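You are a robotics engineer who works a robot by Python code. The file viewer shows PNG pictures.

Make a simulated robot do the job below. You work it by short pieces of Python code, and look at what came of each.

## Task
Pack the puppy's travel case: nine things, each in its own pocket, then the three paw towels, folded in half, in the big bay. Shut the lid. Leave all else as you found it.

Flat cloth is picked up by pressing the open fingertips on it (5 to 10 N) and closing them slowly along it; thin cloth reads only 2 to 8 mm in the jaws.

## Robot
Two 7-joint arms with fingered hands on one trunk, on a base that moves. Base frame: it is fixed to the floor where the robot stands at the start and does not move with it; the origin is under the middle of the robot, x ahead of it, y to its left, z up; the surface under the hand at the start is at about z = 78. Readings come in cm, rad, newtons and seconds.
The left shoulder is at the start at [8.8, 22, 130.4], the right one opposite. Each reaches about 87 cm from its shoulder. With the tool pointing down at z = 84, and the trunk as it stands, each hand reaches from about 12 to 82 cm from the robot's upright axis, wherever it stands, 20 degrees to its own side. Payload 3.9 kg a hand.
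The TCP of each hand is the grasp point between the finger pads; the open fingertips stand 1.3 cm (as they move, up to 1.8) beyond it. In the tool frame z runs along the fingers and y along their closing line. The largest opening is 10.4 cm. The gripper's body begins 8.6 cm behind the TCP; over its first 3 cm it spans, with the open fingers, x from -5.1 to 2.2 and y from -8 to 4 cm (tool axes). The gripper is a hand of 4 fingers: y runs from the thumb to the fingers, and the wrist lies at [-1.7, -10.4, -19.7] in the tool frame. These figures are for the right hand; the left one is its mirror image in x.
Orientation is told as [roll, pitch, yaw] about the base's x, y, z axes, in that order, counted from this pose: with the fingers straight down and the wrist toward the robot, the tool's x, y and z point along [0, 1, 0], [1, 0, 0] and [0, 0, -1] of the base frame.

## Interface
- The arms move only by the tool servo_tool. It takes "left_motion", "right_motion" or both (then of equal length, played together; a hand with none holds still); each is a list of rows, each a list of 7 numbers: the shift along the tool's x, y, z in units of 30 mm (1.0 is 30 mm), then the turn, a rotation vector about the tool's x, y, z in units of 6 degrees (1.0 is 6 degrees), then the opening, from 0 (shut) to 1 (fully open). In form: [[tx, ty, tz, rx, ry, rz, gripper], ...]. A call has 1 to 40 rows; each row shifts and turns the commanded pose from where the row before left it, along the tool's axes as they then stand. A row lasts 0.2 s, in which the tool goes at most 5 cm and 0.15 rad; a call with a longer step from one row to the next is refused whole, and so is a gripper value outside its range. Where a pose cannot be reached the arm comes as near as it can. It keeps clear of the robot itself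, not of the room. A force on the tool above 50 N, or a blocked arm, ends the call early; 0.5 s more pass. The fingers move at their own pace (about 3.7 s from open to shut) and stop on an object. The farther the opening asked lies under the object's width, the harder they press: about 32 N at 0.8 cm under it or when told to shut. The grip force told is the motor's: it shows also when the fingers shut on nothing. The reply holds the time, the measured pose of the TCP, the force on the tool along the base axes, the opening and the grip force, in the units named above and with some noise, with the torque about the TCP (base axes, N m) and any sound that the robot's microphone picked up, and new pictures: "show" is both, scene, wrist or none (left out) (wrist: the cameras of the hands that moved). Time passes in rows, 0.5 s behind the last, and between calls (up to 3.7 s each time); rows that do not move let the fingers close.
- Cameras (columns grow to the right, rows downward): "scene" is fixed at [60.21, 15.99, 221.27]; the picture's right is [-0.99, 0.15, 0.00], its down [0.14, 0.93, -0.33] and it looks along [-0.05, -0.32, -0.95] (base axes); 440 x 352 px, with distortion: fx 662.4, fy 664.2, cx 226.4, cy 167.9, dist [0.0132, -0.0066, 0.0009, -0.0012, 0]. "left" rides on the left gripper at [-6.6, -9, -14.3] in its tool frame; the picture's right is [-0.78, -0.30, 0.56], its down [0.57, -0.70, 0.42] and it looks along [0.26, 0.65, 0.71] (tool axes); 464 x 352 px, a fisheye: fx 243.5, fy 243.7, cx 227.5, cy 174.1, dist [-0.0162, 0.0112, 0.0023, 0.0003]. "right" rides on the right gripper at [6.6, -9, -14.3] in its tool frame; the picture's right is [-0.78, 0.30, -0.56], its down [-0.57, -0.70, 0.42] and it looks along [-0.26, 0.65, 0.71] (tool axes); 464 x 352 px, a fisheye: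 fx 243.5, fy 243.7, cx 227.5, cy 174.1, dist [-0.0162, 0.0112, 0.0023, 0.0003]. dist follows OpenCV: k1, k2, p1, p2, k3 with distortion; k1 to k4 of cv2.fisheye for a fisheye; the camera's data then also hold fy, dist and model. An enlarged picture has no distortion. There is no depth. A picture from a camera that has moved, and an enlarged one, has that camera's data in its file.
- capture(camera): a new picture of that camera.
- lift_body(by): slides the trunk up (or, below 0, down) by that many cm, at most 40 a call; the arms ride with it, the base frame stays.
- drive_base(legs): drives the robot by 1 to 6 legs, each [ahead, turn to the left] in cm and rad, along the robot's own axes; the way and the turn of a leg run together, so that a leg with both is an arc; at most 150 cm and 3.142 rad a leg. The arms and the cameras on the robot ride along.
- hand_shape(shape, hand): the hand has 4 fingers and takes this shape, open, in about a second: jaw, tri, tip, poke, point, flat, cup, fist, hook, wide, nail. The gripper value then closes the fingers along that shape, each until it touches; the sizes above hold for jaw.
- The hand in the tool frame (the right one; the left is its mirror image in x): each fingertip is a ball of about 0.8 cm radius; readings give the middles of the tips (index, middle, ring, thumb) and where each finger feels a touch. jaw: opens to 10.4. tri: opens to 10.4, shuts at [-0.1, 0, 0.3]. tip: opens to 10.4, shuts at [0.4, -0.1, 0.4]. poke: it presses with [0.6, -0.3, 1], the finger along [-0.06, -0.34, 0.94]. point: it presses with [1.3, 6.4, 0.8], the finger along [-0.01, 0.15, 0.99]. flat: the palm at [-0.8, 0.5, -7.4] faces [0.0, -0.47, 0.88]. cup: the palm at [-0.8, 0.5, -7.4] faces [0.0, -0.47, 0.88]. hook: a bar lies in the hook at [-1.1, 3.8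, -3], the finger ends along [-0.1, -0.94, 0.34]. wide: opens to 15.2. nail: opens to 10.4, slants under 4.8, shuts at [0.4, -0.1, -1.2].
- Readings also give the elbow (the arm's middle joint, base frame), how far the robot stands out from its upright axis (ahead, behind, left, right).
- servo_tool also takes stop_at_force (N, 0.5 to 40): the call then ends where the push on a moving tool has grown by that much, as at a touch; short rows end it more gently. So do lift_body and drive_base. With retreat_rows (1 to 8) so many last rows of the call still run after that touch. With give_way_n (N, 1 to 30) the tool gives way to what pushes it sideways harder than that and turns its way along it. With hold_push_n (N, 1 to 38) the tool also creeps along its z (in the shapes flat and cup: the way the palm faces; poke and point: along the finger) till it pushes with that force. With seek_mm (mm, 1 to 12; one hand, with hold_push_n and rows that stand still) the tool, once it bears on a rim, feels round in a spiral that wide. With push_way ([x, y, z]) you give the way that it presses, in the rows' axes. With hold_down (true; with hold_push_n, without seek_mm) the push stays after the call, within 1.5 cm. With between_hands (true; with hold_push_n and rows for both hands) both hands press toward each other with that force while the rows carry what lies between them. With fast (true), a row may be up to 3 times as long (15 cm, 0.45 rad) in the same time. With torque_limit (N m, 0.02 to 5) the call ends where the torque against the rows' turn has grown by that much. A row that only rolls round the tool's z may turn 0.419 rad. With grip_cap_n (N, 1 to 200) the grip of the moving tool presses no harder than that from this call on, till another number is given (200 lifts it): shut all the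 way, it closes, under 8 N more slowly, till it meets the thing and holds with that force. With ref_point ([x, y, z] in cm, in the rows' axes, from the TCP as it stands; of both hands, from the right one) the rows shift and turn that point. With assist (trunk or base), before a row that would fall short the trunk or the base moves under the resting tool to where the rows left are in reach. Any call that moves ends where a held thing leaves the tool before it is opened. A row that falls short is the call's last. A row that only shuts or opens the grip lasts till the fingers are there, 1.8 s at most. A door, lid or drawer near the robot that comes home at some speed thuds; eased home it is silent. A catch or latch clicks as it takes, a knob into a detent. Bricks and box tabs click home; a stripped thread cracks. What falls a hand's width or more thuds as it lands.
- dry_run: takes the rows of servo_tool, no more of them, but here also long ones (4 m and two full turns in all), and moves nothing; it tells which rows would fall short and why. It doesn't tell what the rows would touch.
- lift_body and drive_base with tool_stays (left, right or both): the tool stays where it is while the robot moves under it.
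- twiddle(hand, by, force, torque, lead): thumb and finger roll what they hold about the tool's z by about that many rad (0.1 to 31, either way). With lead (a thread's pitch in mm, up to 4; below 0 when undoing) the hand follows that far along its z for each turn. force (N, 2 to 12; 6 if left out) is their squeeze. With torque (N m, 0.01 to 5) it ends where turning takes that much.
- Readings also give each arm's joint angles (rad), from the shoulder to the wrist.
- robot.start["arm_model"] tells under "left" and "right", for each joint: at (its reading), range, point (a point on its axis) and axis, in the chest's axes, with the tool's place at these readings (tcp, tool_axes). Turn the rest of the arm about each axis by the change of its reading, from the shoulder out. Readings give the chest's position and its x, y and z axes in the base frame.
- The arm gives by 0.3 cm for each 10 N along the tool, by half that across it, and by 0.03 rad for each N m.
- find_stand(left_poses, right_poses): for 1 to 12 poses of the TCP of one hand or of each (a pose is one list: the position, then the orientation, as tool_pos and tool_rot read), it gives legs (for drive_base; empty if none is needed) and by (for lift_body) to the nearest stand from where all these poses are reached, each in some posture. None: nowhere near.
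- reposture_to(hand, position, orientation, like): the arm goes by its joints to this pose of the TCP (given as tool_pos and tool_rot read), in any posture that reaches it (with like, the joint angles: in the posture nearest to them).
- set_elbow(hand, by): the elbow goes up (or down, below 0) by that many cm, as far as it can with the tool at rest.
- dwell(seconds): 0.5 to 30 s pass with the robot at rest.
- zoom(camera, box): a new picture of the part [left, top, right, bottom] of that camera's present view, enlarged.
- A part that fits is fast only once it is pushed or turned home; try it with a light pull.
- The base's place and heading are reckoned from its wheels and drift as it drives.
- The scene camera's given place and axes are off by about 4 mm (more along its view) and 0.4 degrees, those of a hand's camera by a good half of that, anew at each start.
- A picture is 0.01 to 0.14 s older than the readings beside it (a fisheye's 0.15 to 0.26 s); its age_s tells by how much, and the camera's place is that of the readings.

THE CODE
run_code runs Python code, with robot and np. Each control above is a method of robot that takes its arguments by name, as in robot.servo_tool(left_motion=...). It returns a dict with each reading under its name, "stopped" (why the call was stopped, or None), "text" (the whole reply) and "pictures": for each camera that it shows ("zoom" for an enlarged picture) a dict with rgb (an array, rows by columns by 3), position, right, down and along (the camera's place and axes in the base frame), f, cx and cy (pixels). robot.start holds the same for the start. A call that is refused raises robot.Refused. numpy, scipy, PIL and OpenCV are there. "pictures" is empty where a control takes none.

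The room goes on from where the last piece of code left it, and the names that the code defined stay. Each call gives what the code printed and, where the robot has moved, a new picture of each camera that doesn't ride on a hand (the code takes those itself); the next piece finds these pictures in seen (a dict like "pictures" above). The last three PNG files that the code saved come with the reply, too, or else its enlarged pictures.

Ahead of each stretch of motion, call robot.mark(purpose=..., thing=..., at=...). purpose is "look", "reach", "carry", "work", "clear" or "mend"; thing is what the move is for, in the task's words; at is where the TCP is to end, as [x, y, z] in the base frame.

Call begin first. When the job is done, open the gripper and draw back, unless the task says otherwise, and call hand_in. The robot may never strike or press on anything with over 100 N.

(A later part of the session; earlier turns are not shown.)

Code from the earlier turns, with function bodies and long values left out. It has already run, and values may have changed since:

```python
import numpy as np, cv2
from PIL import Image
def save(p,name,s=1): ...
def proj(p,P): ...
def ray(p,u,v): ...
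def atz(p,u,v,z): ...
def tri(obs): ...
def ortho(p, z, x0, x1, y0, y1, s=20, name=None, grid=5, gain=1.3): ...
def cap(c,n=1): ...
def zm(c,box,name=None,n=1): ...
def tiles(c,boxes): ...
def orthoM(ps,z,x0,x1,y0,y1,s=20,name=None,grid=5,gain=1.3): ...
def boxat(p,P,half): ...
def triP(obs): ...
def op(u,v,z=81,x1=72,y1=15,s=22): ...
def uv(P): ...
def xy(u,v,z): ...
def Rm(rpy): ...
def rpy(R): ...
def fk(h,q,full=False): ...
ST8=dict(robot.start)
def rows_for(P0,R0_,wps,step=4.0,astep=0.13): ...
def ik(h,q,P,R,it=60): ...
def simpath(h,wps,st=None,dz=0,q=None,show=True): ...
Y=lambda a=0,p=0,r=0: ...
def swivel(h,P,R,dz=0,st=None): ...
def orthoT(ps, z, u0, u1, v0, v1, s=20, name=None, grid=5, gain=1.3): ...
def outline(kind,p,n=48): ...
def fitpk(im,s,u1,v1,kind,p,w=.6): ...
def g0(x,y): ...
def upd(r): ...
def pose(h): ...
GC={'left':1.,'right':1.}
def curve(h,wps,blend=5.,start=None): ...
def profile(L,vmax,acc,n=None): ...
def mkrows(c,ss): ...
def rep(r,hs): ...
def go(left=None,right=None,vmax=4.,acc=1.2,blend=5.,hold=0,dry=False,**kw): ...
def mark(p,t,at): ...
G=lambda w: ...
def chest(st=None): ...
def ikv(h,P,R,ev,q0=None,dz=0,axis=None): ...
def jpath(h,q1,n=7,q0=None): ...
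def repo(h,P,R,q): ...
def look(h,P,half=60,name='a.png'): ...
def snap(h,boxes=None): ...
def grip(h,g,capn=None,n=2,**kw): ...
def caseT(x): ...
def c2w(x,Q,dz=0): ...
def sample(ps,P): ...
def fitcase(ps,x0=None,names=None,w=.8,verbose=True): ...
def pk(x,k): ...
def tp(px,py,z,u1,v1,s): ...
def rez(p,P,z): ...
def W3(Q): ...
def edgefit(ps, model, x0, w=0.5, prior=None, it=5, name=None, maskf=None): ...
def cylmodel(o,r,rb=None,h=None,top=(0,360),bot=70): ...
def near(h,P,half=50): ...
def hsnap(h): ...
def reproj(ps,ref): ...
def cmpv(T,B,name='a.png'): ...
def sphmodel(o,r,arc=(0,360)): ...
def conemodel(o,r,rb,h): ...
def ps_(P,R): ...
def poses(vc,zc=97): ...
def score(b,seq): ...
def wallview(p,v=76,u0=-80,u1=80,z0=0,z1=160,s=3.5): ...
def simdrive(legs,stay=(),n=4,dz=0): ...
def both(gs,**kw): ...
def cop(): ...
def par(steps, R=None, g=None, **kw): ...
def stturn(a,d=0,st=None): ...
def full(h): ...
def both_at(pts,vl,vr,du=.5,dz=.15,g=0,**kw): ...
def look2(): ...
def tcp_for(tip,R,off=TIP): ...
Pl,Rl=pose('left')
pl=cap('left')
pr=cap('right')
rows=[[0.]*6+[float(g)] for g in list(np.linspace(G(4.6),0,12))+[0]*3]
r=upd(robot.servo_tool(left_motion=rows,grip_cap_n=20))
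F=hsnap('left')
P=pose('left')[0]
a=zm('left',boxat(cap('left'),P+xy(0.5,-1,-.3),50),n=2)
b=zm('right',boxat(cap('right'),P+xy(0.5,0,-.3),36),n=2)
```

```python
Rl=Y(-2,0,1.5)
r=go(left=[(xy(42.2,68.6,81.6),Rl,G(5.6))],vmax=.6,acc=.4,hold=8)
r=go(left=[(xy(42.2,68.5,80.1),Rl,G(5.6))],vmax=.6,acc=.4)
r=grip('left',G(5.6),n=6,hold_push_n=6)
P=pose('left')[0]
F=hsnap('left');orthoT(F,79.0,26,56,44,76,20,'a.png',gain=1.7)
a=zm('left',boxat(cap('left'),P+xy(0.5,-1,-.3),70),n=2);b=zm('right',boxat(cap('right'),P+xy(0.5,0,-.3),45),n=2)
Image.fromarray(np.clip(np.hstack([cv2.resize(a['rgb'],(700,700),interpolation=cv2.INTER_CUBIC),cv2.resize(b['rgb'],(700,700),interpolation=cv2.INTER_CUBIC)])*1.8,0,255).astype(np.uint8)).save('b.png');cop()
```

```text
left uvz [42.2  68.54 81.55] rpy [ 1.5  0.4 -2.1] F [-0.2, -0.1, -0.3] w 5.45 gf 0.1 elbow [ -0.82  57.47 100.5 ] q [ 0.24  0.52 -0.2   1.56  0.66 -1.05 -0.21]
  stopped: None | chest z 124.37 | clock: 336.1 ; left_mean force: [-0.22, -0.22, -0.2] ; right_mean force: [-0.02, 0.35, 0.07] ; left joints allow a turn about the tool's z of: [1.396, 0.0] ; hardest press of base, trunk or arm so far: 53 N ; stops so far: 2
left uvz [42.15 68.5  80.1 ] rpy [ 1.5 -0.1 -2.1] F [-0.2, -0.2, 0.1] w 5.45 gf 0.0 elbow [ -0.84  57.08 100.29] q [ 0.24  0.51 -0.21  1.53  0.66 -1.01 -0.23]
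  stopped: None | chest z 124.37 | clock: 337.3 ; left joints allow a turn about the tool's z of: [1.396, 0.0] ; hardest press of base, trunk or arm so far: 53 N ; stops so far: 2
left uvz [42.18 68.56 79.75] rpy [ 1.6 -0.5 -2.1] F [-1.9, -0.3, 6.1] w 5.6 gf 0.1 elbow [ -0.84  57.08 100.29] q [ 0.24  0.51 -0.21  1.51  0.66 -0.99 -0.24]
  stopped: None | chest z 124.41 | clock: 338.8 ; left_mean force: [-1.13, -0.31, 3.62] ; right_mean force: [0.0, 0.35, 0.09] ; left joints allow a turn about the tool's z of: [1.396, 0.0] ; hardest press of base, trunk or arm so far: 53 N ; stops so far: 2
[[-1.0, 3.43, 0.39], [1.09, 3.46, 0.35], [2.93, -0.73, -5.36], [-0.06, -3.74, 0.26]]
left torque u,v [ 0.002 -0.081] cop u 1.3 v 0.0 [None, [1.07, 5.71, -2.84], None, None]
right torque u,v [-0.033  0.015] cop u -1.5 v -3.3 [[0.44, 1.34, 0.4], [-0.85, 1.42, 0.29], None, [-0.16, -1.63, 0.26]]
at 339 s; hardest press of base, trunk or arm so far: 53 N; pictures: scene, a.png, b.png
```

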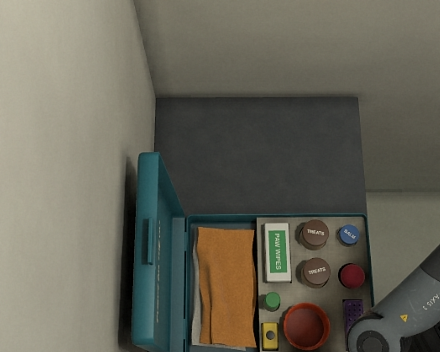

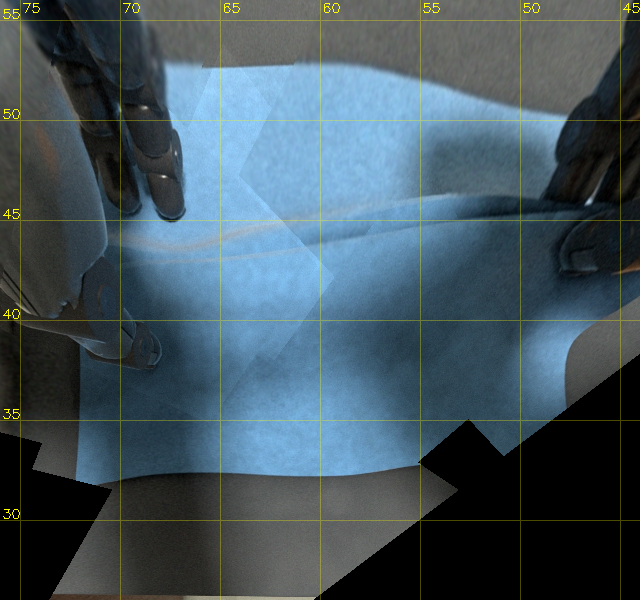

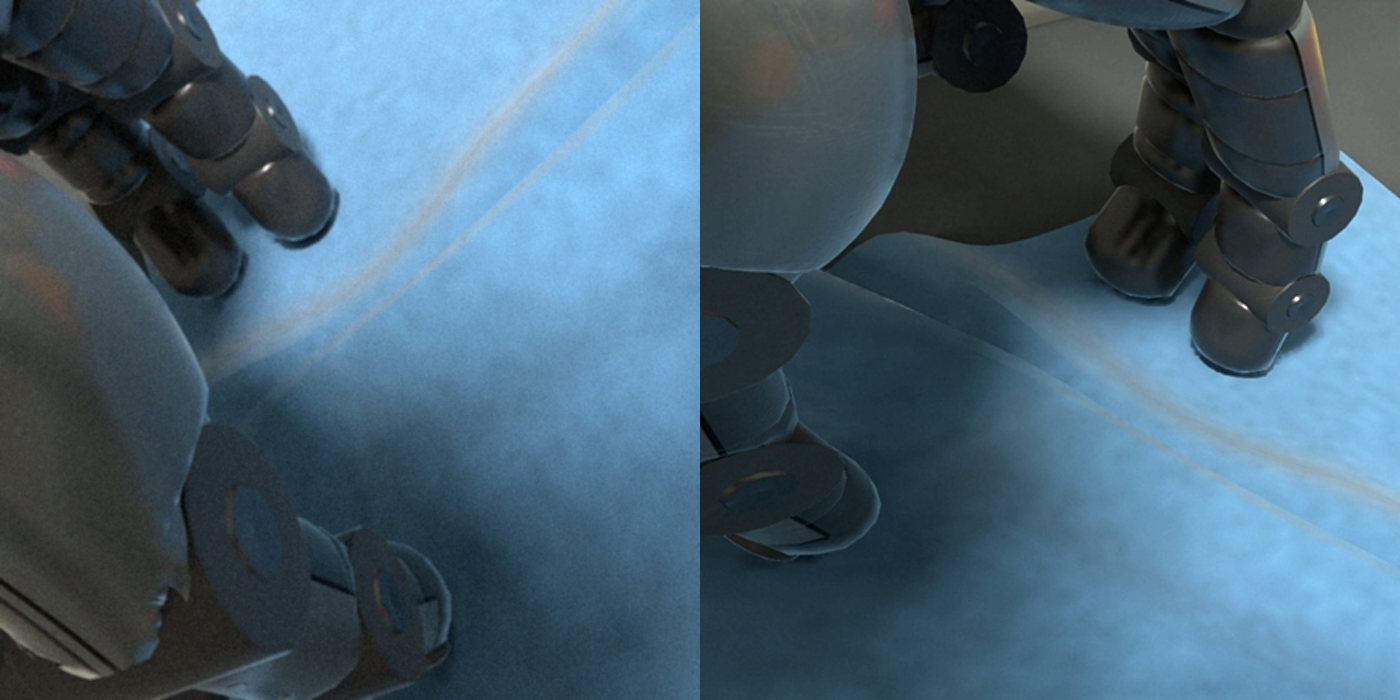

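```python
rows=[[0.]*6+[float(g)] for g in [G(5.6)]*2+list(np.linspace(G(5.2),0,14))+[0]*3]
r=upd(robot.servo_tool(left_motion=rows,grip_cap_n=20,hold_push_n=8));GC['left']=0;rep(r,['left']);print(ST8['left_fingertips'])
F=hsnap('left');orthoT(F,79.0,26,56,44,76,20,'a.png',gain=1.7)
P=pose('left')[0]
a=zm('left',boxat(cap('left'),P+xy(0.5,-1,-.3),50),n=2);b=zm('right',boxat(cap('right'),P+xy(0.5,0,-.3),36),n=2)
Image.fromarray(np.clip(np.hstack([cv2.resize(a['rgb'],(700,700),interpolation=cv2.INTER_CUBIC),cv2.resize(b['rgb'],(700,700),interpolation=cv2.INTER_CUBIC)])*2.,0,255).astype(np.uint8)).save('b.png')
```

```text
left uvz [42.61 68.44 79.73] rpy [ 1.6 -1.1 -2.2] F [5.5, -2.1, 8.7] w 1.16 gf 19.6 elbow [ -0.72  56.99 100.21] q [ 0.24  0.5  -0.22  1.51  0.66 -0.98 -0.24]
  stopped: None | chest z 124.4 | clock: 344.1 ; left_mean force: [3.13, -1.35, 7.53] ; right_mean force: [-0.06, 0.26, 0.17] ; left joints allow a turn about the tool's z of: [1.222, 0.0] ; hardest press of base, trunk or arm so far: 53 N ; stops so far: 2
[[-0.76, 1.81, 0.37], [1.15, 1.27, 0.3], [2.96, -0.58, -6.47], [-0.07, -0.43, 0.03]]
at 344 s; hardest press of base, trunk or arm so far: 53 N; pictures: scene, a.png, b.png
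```

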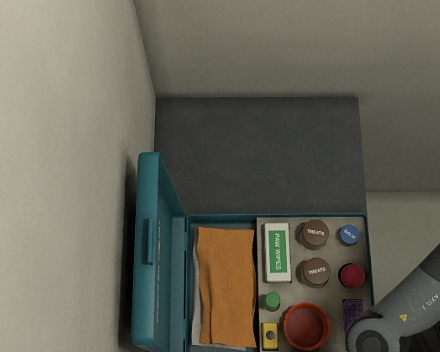

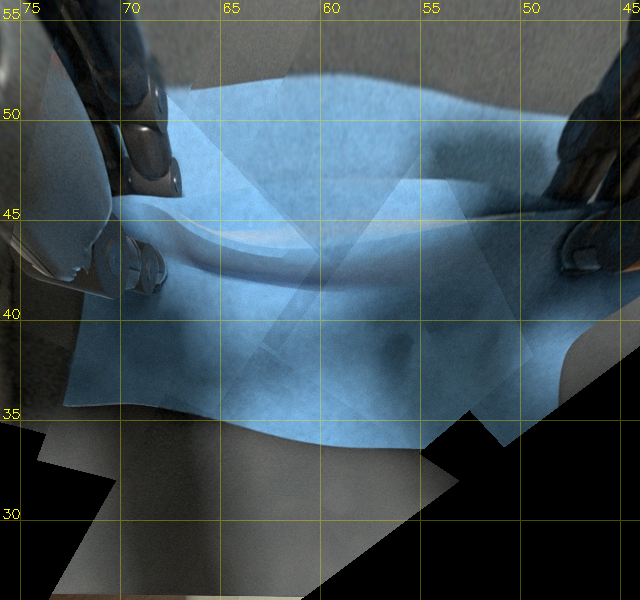

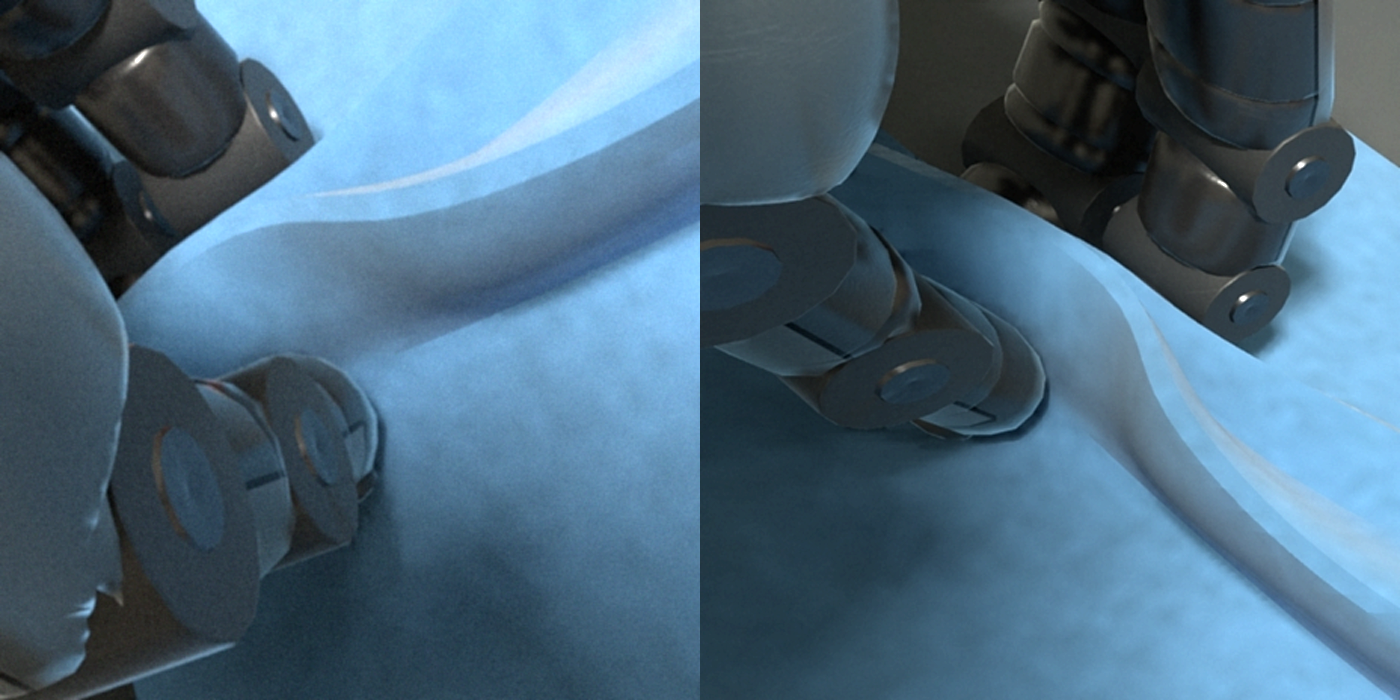

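```python
mark('work','blue paw towel',xy(43,67.5,96.5))
wl=[(xy(42.5,68.3,85),Y(-2,0,1),0),(xy(43.5,67.3,96.5),Y(-2,0,0),0)];wr=[(xy(41.6,51.5,86.0),Y(-2),0),(xy(42.8,50.3,96.7),Y(-2),0)]
simpath('left',[w[:2] for w in wl]);simpath('right',[w[:2] for w in wr])
r=go(left=wl,right=wr,vmax=1.5,acc=.35,blend=2)
print(ST8['left_fingertips'],ST8['right_fingertips'])
pl=cap('left');pr=cap('right');Image.fromarray(np.clip(np.hstack([pl['rgb'],pr['rgb']])*1.5,0,255).astype(np.uint8)).resize((1624,616),Image.BICUBIC).save('a.png')
a=near('left',pose('right')[0]+[0,0,-3],65)[1];b=near('right',pose('left')[0]+[0,0,-3],65)[1]
Image.fromarray(np.clip(np.hstack([cv2.resize(a['rgb'],(700,700)),cv2.resize(b['rgb'],(700,700))])*1.7,0,255).astype(np.uint8)).save('b.png')
```

```text
[42. 68. 85.] elbow uvz [ -0.69  58.05 101.09] v range 57.0 58.0 wrist [ 32.11  70.   104.68] err 0.000 [ 0.26  0.55 -0.18  1.63  0.68 -1.12 -0.18]
[44. 67. 96.] elbow uvz [  1.66  60.33 103.42] v range 58.2 60.3 wrist [ 33.12  69.34 116.15] err 0.000 [ 0.37  0.6  -0.11  1.79  0.75 -1.38 -0.06]
[42. 52. 86.] elbow uvz [ 33.05  15.51 109.88] v range 15.5 15.9 wrist [ 31.1   50.18 105.66] err 0.000 [ 1.05  0.03 -1.41  1.27  0.42 -1.61  1.93]
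[43. 50. 97.] elbow uvz [ 35.96  14.31 113.06] v range 14.3 15.3 wrist [ 32.3   48.98 116.36] err 0.000 [ 1.14  0.14 -1.24  1.5   0.5  -1.81  1.85]
left uvz [43.32 67.38 95.83] rpy [ 0.1  0.9 -2.1] F [-0.1, 0.0, 0.2] w 1.04 gf 19.7 elbow [  1.58  60.46 103.39] q [ 0.37  0.61 -0.13  1.78  0.75 -1.38 -0.06]
right uvz [42.8  50.35 96.7 ] rpy [ 0.  0. -2.] F [0.2, 0.4, -0.3] w 1.1 gf 19.7 elbow [ 37.33  14.34 115.69] q [ 1.24  0.19 -1.33  1.53  0.62 -1.77  1.93]
  stopped: None | chest z 124.37 | clock: 347.6 ; left joints allow a turn about the tool's z of: [2.094, 0.0] ; right joints allow a turn about the tool's z of: [0.698, -2.967] ; hardest press of base, trunk or arm so far: 53 N ; stops so far: 2
[[-0.8, 1.46, 0.35], [1.15, 1.27, 0.3], [2.96, -0.58, -6.47], [-0.11, -0.53, -0.03]] [[0.82, 1.44, 0.22], [-1.09, 1.32, 0.43], [-2.88, -0.36, -6.4], [0.01, -0.62, 0.12]]
at 349 s; hardest press of base, trunk or arm so far: 53 N; pictures: scene, a.png, b.png
```

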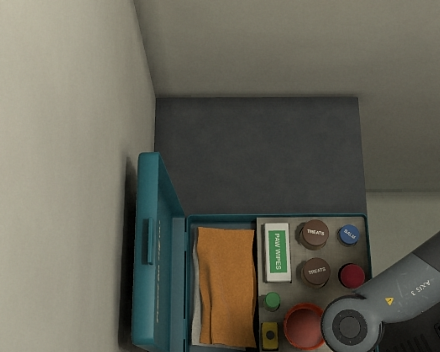

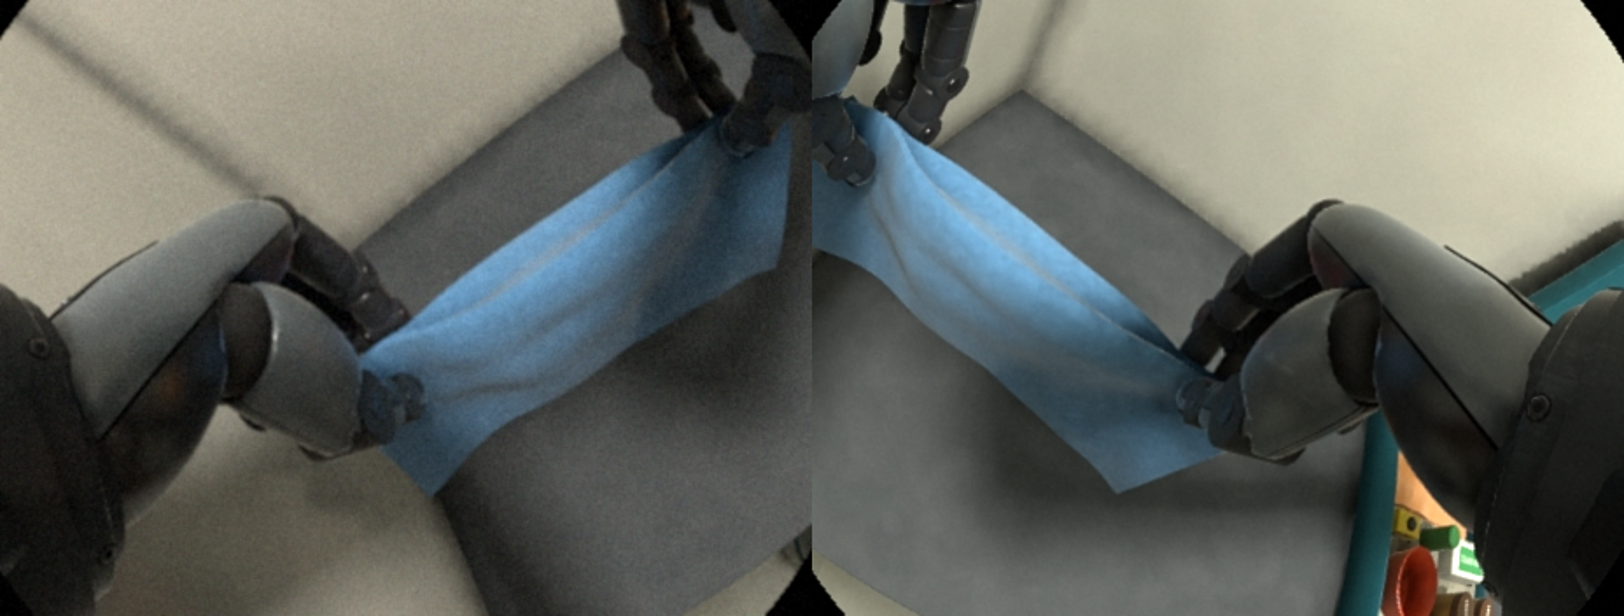

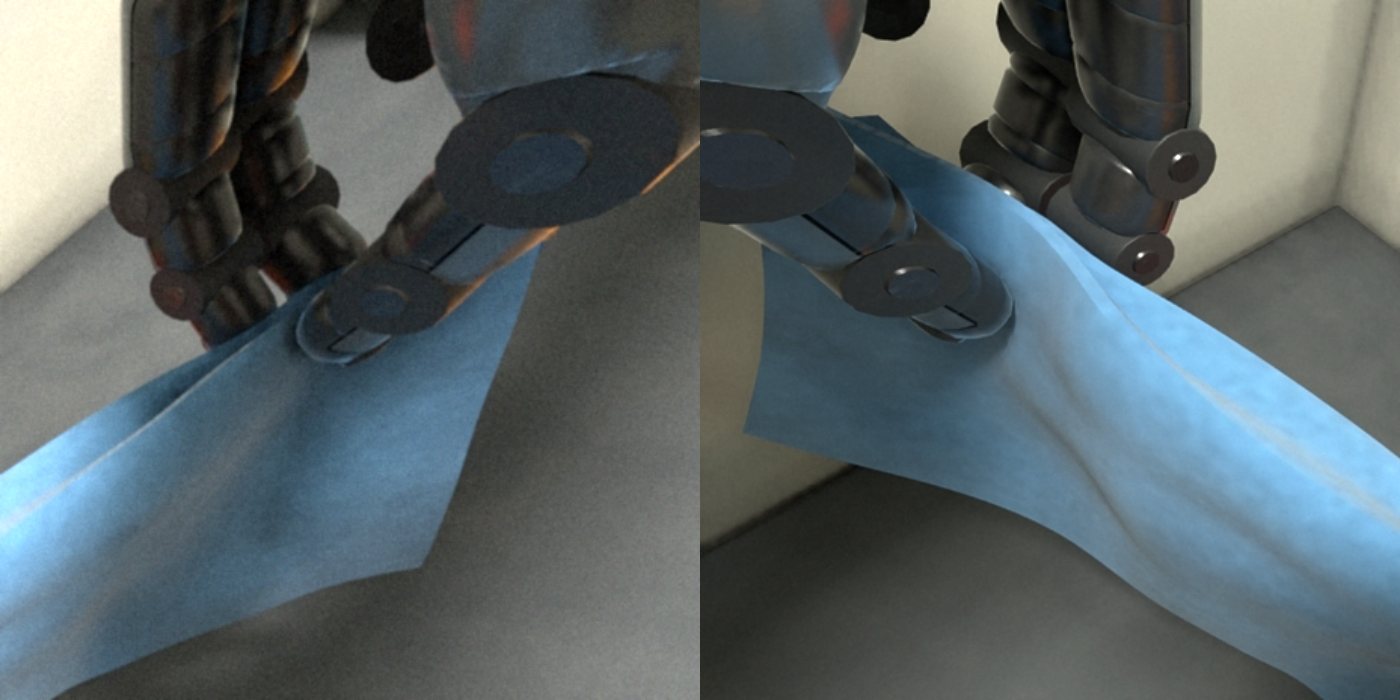

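```python
for a in(-18,-21):
    st=stturn(np.radians(a));print(a)
    simpath('left',[(xy(47,30,97),Y()),(xy(45.5,10.5,97),Y()),(xy(45.5,10.5,92),Y()),(xy(58.3,10.5,84),Y(0,15))],st=st)
    simpath('right',[(xy(47,13,97),Y()),(xy(46,-6.6,97.3),Y()),(xy(46,-6.6,92),Y()),(xy(58.7,-6.6,84),Y(0,15))],st=st)
```

```text
-18
[47. 30. 97.] elbow uvz [12.38 48.54 98.19] v range 48.5 56.4 wrist [ 36.56  31.68 116.65] err 0.000 [ 0.28  0.32 -0.6   2.16  0.04 -1.66  0.69]
[46. 10. 97.] elbow uvz [17.95 37.23 99.85] v range 37.2 47.7 wrist [ 35.06  12.18 116.65] err 0.000 [ 0.51 -0.03 -0.93  1.81 -0.16 -1.75  0.98]
[46. 10. 92.] elbow uvz [16.44 38.49 98.88] v range 37.4 38.5 wrist [ 35.06  12.18 111.65] err 0.000 [ 0.45  0.01 -0.98  1.75 -0.18 -1.63  1.02]
[58. 10. 84.] elbow uvz [ 24.89  32.37 106.93] v range 32.4 38.1 wrist [ 53.3   12.18 105.69] err 0.000 [ 0.87 -0.16 -0.75  0.89  0.22 -1.3   0.87]
[47. 13. 97.] elbow uvz [ 27.87 -22.58 118.26] v range -22.6 -0.4 wrist [ 36.56  11.32 116.66] err 0.000 [ 0.95  1.05 -1.29  2.32  0.52 -1.46  1.62]
[46. -7. 97.] elbow uvz [ 12.93 -31.45 130.36] v range -31.4 -24.0 wrist [ 35.56  -8.28 116.96] err 0.000 [ 0.7   1.79 -1.2   2.47  0.56 -0.85  1.47]
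[46. -7. 92.] elbow uvz [ 14.38 -31.56 126.88] v range -31.6 -31.5 wrist [ 35.56  -8.28 111.66] err 0.000 [ 0.62  1.67 -1.26  2.37  0.37 -0.84  1.55]
[59. -7. 84.] elbow uvz [ 25.69 -24.93 119.01] v range -31.3 -24.9 wrist [ 53.7   -8.28 105.69] err 0.000 [ 0.9   1.16 -1.33  1.66  0.98 -0.89  1.  ]
-21
[47. 30. 97.] elbow uvz [12.63 48.72 98.03] v range 48.7 55.5 wrist [ 36.56  31.68 116.65] err 0.000 [ 0.23  0.35 -0.56  2.2   0.03 -1.67  0.69]
[46. 10. 97.] elbow uvz [18.49 37.3  99.43] v range 37.3 47.9 wrist [ 35.06  12.18 116.65] err 0.000 [ 0.48  0.01 -0.91  1.85 -0.17 -1.77  0.98]
[46. 10. 92.] elbow uvz [16.94 38.64 98.5 ] v range 37.4 38.6 wrist [ 35.06  12.18 111.65] err 0.000 [ 0.42  0.05 -0.95  1.79 -0.19 -1.64  1.03]
[58. 10. 84.] elbow uvz [ 25.3   32.96 105.71] v range 33.0 38.3 wrist [ 53.3   12.18 105.69] err 0.000 [ 0.81 -0.1  -0.72  0.98  0.2  -1.34  0.88]
[47. 13. 97.] elbow uvz [ 27.17 -22.41 117.81] v range -22.4 -2.1 wrist [ 36.56  11.32 116.66] err 0.000 [ 0.99  0.98 -1.31  2.28  0.52 -1.45  1.6 ]
[46. -7. 97.] elbow uvz [ 12.5  -32.09 128.39] v range -32.1 -23.9 wrist [ 35.56  -8.28 116.96] err 0.000 [ 0.75  1.69 -1.2   2.44  0.59 -0.91  1.42]
[46. -7. 92.] elbow uvz [ 13.64 -32.   125.09] v range -32.1 -32.0 wrist [ 35.56  -8.28 111.66] err 0.000 [ 0.66  1.58 -1.26  2.34  0.41 -0.88  1.48]
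[59. -7. 84.] elbow uvz [ 25.17 -24.64 118.27] v range -31.7 -24.6 wrist [ 53.7   -8.28 105.69] err 0.000 [ 0.94  1.07 -1.34  1.61  0.99 -0.9   0.97]
at 349 s; hardest press of base, trunk or arm so far: 53 N; pictures: none, as the robot has not moved
```

```python
mark('carry','blue paw towel',xy(45.5,10.5,97))
r=upd(robot.set_elbow(hand='right',by=-10));rep(r,['left','right'])
r=upd(robot.drive_base(legs=[[0,float(np.radians(-20))]]));rep(r,['left','right']);print(ST8['robot x, y, heading'])
pl=cap('left');pr=cap('right');Image.fromarray(np.clip(np.hstack([pl['rgb'],pr['rgb']])*1.5,0,255).astype(np.uint8)).resize((1624,616),Image.BICUBIC).save('a.png')
simpath('left',[(xy(47,30,97),Y()),(xy(45.5,10.5,97),Y()),(xy(45.5,10.5,92),Y()),(xy(58.3,10.5,84),Y(0,15))])
simpath('right',[(xy(47,13,97),Y()),(xy(46,-6.6,97.3),Y()),(xy(46,-6.6,92),Y()),(xy(58.7,-6.6,84),Y(0,15))])
```

```text
left uvz [43.33 67.4  95.8 ] rpy [ 0.1  0.9 -2.1] F [0.0, -0.1, -0.1] w 1.04 gf 20.4 elbow [  1.58  60.46 103.39] q [ 0.37  0.61 -0.13  1.78  0.74 -1.38 -0.06]
right uvz [42.81 50.31 96.66] rpy [-0.1 -0.1 -2.2] F [-0.2, 0.2, -0.3] w 1.1 gf 19.5 elbow [ 28.88  16.03 106.1 ] q [ 0.84 -0.1  -0.95  1.38 -0.01 -1.86  1.52]
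  stopped: None | chest z 124.48 | clock: 350.0 ; hardest press of base, trunk or arm so far: 53 N ; stops so far: 2
left uvz [57.76 48.09 95.84] rpy [  0.2   0.9 -22.4] F [-0.2, -0.3, -0.1] w 1.04 gf 19.9 elbow [ 16.16  56.13 103.5 ] q [ 0.37  0.61 -0.13  1.78  0.74 -1.38 -0.06]
right uvz [51.21 32.34 96.63] rpy [  0.   -0.2 -22.5] F [-0.1, 0.3, 0.1] w 1.07 gf 20.2 elbow [ 26.24   5.03 106.08] q [ 0.84 -0.1  -0.95  1.38 -0.01 -1.86  1.52]
  stopped: None | chest z 124.48 | clock: 352.1 ; hardest press of base, trunk or arm so far: 53 N ; stops so far: 2
[-0.49, 18.41, -0.115]
[47. 30. 97.] elbow uvz [12.52 48.66 98.12] v range 48.7 55.7 wrist [ 36.56  31.68 116.65] err 0.000 [ 0.23  0.35 -0.57  2.2   0.03 -1.67  0.69]
[46. 10. 97.] elbow uvz [18.35 37.28 99.53] v range 37.3 47.8 wrist [ 35.06  12.18 116.66] err 0.000 [ 0.48 -0.   -0.91  1.85 -0.17 -1.76  0.98]
[46. 10. 92.] elbow uvz [16.81 38.6  98.61] v range 37.4 38.6 wrist [ 35.06  12.18 111.66] err 0.000 [ 0.42  0.04 -0.96  1.79 -0.2  -1.64  1.03]
[58. 10. 84.] elbow uvz [ 25.24  32.88 105.9 ] v range 32.9 38.3 wrist [ 53.3   12.18 105.69] err 0.000 [ 0.82 -0.11 -0.73  0.97  0.2  -1.34  0.88]
[47. 13. 97.] elbow uvz [ 19.42 -14.96 101.54] v range -15.0 3.0 wrist [ 36.56  11.32 116.66] err 0.000 [ 0.42  0.51 -0.79  2.19  0.12 -1.71  1.04]
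[46. -7. 97.] elbow uvz [  7.6  -25.62 105.04] v range -25.6 -16.2 wrist [ 35.56  -8.28 116.96] err 0.000 [-0.02  0.86 -0.24  2.38  0.44 -1.43  0.75]
[46. -7. 92.] elbow uvz [  5.78 -24.93 104.12] v range -25.6 -24.9 wrist [ 35.56  -8.28 111.66] err 0.000 [-0.09  0.83 -0.33  2.29  0.32 -1.3   0.75]
[59. -7. 84.] elbow uvz [ 20.36 -19.05 104.59] v range -24.7 -19.0 wrist [ 53.7   -8.28 105.7 ] err 0.000 [ 0.45  0.66 -0.51  1.55  0.59 -1.3   0.57]
at 352 s; hardest press of base, trunk or arm so far: 53 N; pictures: scene, a.png
```

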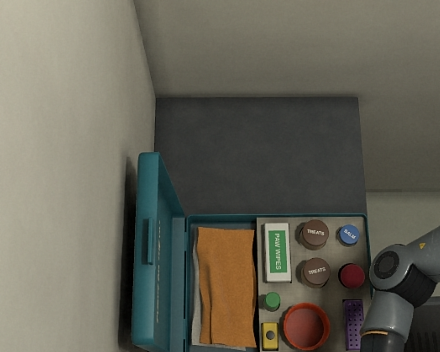

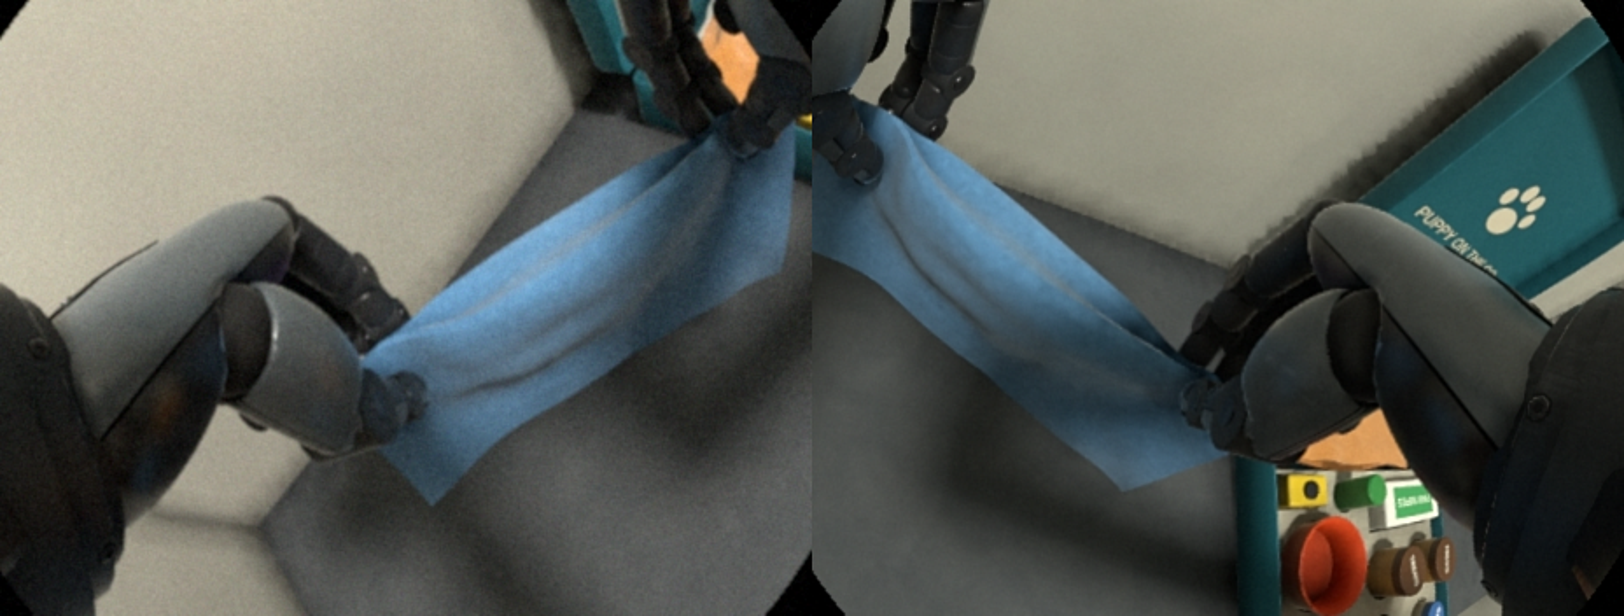

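```python
r=go(left=[(xy(45.3,10.45,96.8),Y(0),0)],right=[(xy(45.8,-6.75,97.7),Y(0),0)],vmax=2.8,acc=.5)
look2()
FL9=hsnap('left');FR9=hsnap('right')
a=orthoT(FL9,84.5,24,72,-20,22,17,gain=1.6);b=orthoT(FR9,84.5,24,72,-20,22,17,gain=1.6);Image.fromarray(np.hstack([a,b])).save('c.png')
```

```text
left uvz [45.21 10.49 96.85] rpy [-0.4  0.1 -0.2] F [-0.4, -0.2, -0.2] w 1.04 gf 20.0 elbow [ 23.24  42.2  102.81] q [ 0.67  0.2  -1.05  1.92  0.09 -1.77  1.23]
right uvz [45.81 -6.74 97.8 ] rpy [-0.  -0.1 -0.2] F [0.2, 0.4, 0.4] w 0.87 gf 19.9 elbow [  7.55 -26.09 105.51] q [-0.03  0.88 -0.24  2.39  0.45 -1.44  0.76]
  stopped: None | chest z 124.46 | clock: 357.6 ; left joints allow a turn about the tool's z of: [4.363, -0.349] ; right joints allow a turn about the tool's z of: [0.349, -4.014] ; hardest press of base, trunk or arm so far: 53 N ; stops so far: 2
at 359 s; hardest press of base, trunk or arm so far: 53 N; pictures: scene, a.png, b.png, c.png
```

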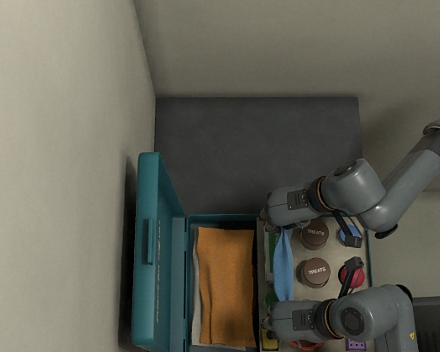

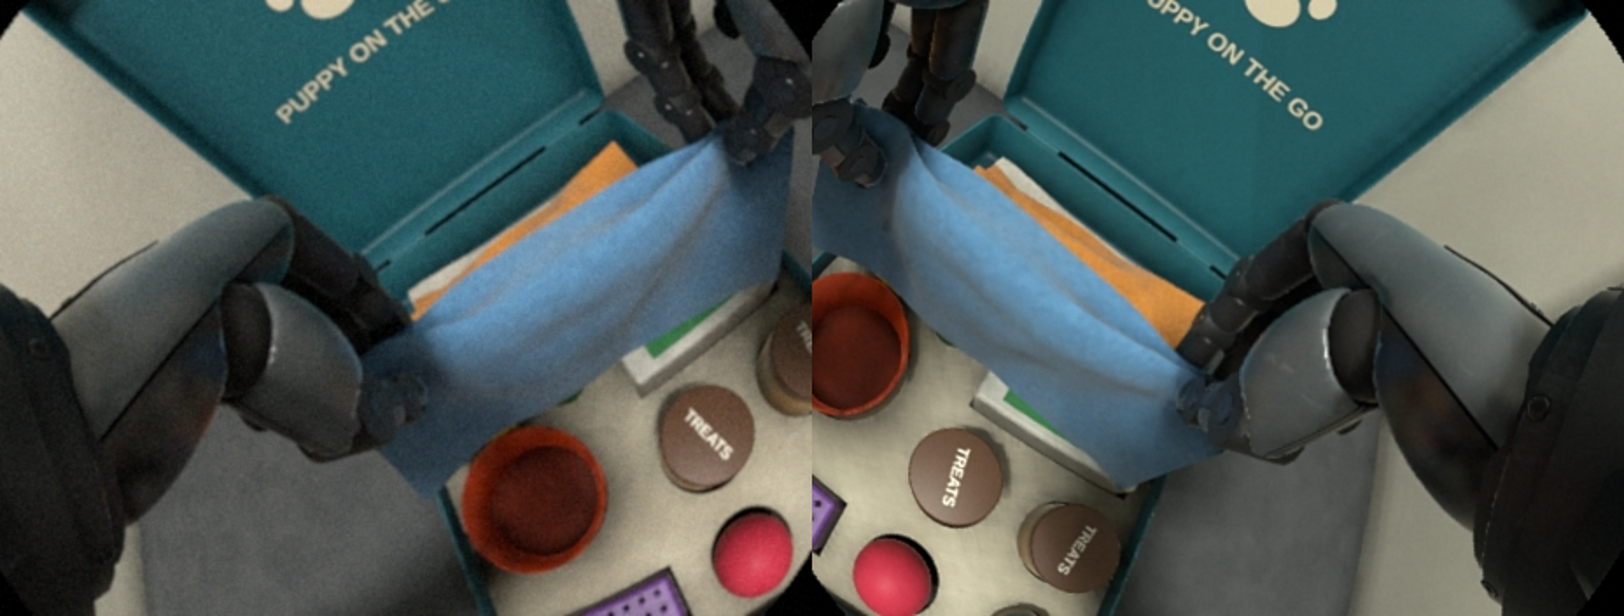

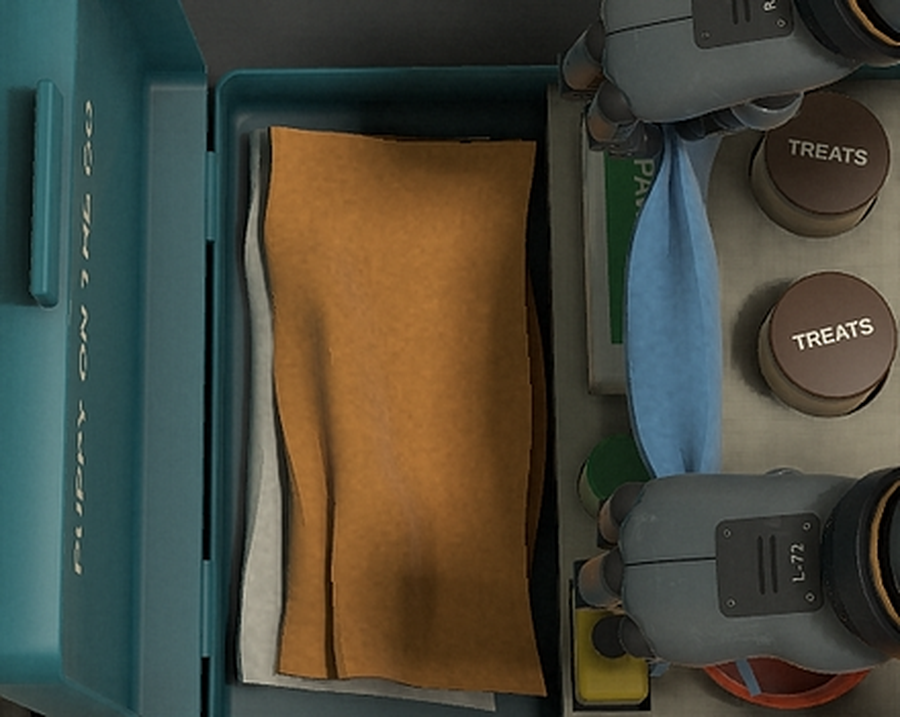

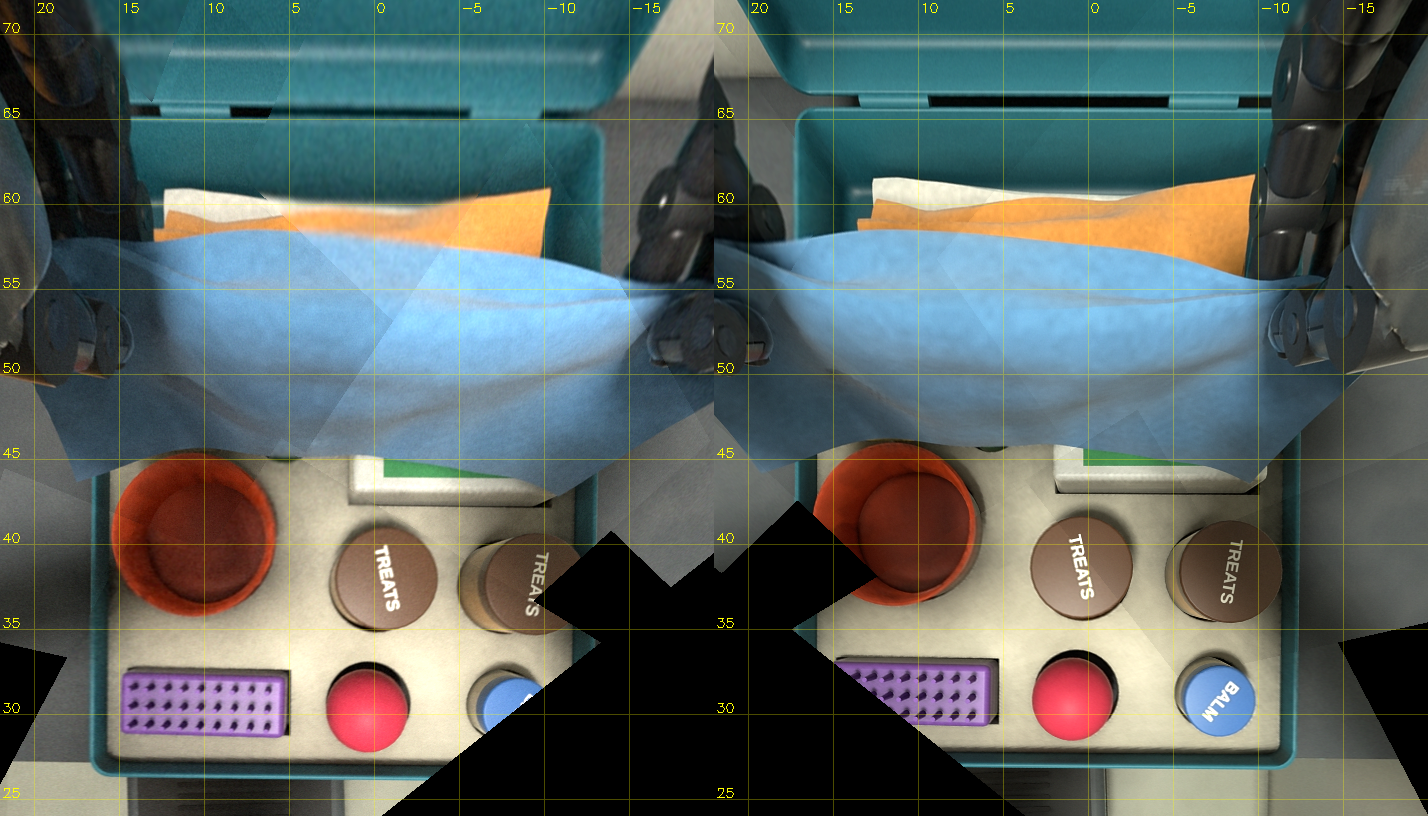

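```python
mark('carry','blue paw towel',xy(57.3,9.7,83.6))
wl=[(xy(44.6,9.7,91.2),Y(0,0),0),(xy(49,9.7,89.5),Y(0,2),0),(xy(53.7,9.7,87.0),Y(0,6),0)]
wr=[(xy(45.8,-7.45,92.5),Y(0,0),0),(xy(50.5,-7.45,90.7),Y(0,2),0),(xy(55.3,-7.45,88.0),Y(0,6),0)]
r=go(left=wl,right=wr,vmax=1.8,acc=.5,blend=3)
look2()
```

```text
left uvz [53.78  9.81 86.98] rpy [0.  5.7 0.1] F [-0.2, 0.0, -0.1] w 1.04 gf 20.0 elbow [ 24.97  39.5  104.3 ] q [ 0.75  0.13 -1.03  1.42  0.21 -1.43  1.18]
right uvz [55.22 -7.45 87.94] rpy [0.1 5.8 0.1] F [-0.2, 0.3, 0.5] w 0.87 gf 19.8 elbow [ 14.67 -22.32 103.99] q [ 0.24  0.76 -0.43  1.87  0.48 -1.26  0.65]
  stopped: None | chest z 124.53 | clock: 361.9 ; left joints allow a turn about the tool's z of: [1.92, -0.524] ; right joints allow a turn about the tool's z of: [0.349, -3.491] ; hardest press of base, trunk or arm so far: 53 N ; stops so far: 2
at 362 s; hardest press of base, trunk or arm so far: 53 N; pictures: scene, a.png, b.png
```

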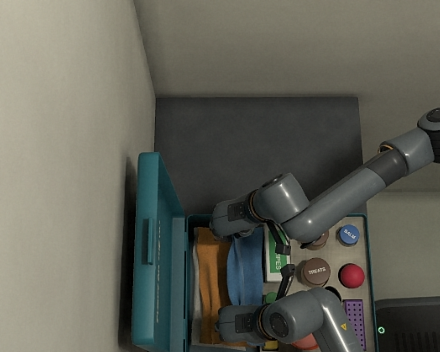

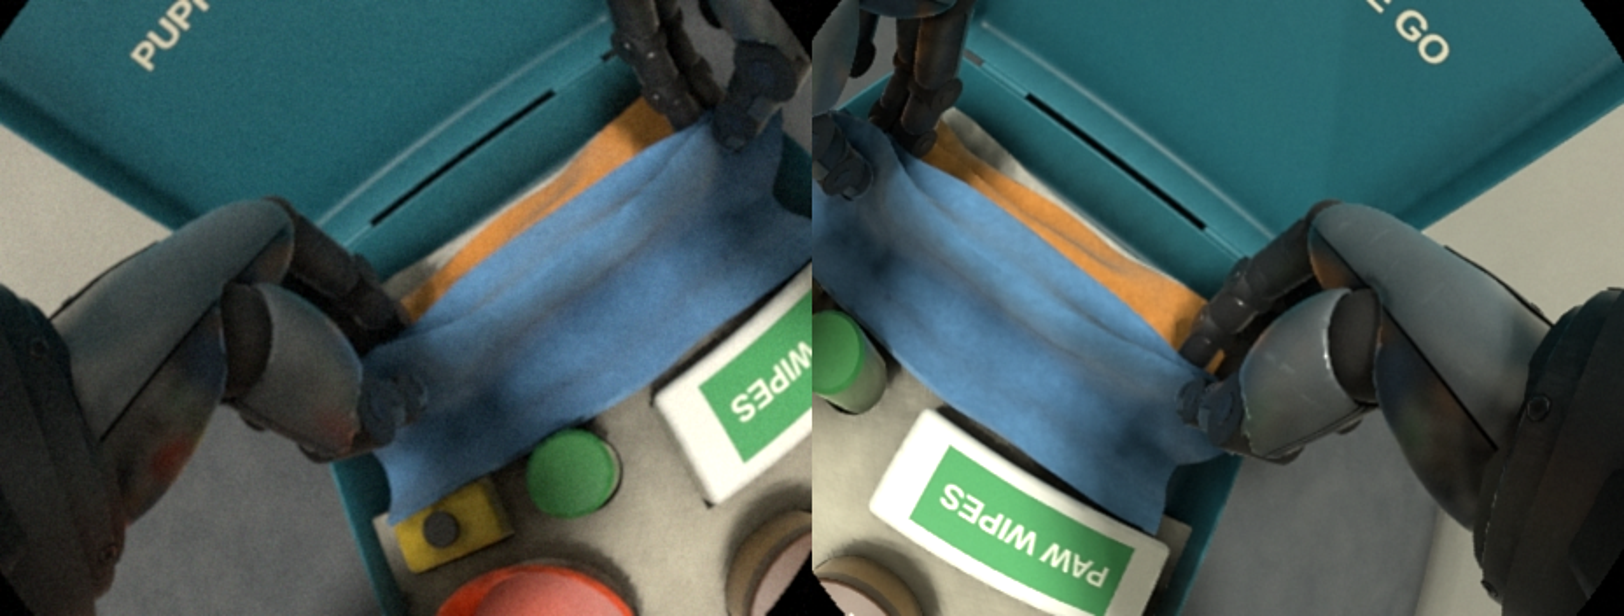

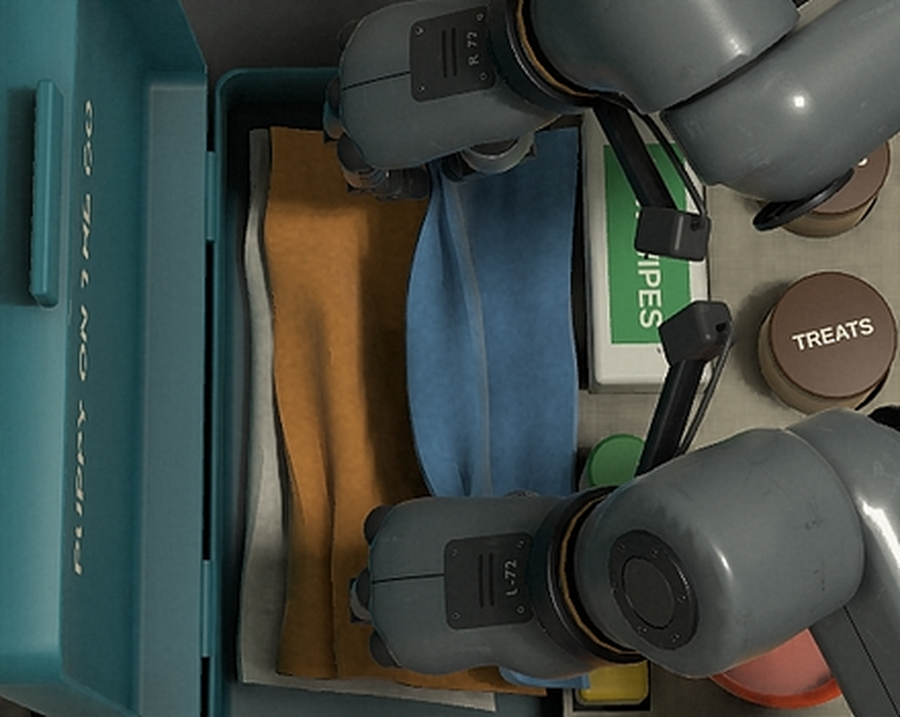

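```python
wl=[(xy(57.6,9.7,86.0),Y(0,11),0),(xy(58.1,9.7,83.8),Y(0,15),0)]
wr=[(xy(58.8,-7.45,86.9),Y(0,11),0),(xy(59.2,-7.45,84.2),Y(0,15),0)]
r=go(left=wl,right=wr,vmax=1.2,acc=.4,blend=1.2,stop_at_force=6)
look2()
```

```text
left uvz [58.07  9.74 83.78] rpy [ 0.2 15.   0.1] F [-0.3, -0.2, 0.1] w 1.04 gf 20.6 elbow [ 27.36  34.94 107.7 ] q [ 0.92 -0.   -0.96  1.    0.42 -1.3   1.02]
right uvz [59.24 -7.47 84.17] rpy [ 0.  15.1 -0. ] F [-0.1, 0.2, 0.4] w 0.78 gf 20.1 elbow [ 20.7  -19.31 105.09] q [ 0.47  0.67 -0.52  1.52  0.61 -1.29  0.55]
  stopped: None | chest z 124.54 | clock: 365.0 ; left joints allow a turn about the tool's z of: [1.222, -0.524] ; right joints allow a turn about the tool's z of: [0.175, -1.396] ; hardest press of base, trunk or arm so far: 53 N ; stops so far: 2
at 365 s; hardest press of base, trunk or arm so far: 53 N; pictures: scene, a.png, b.png
```

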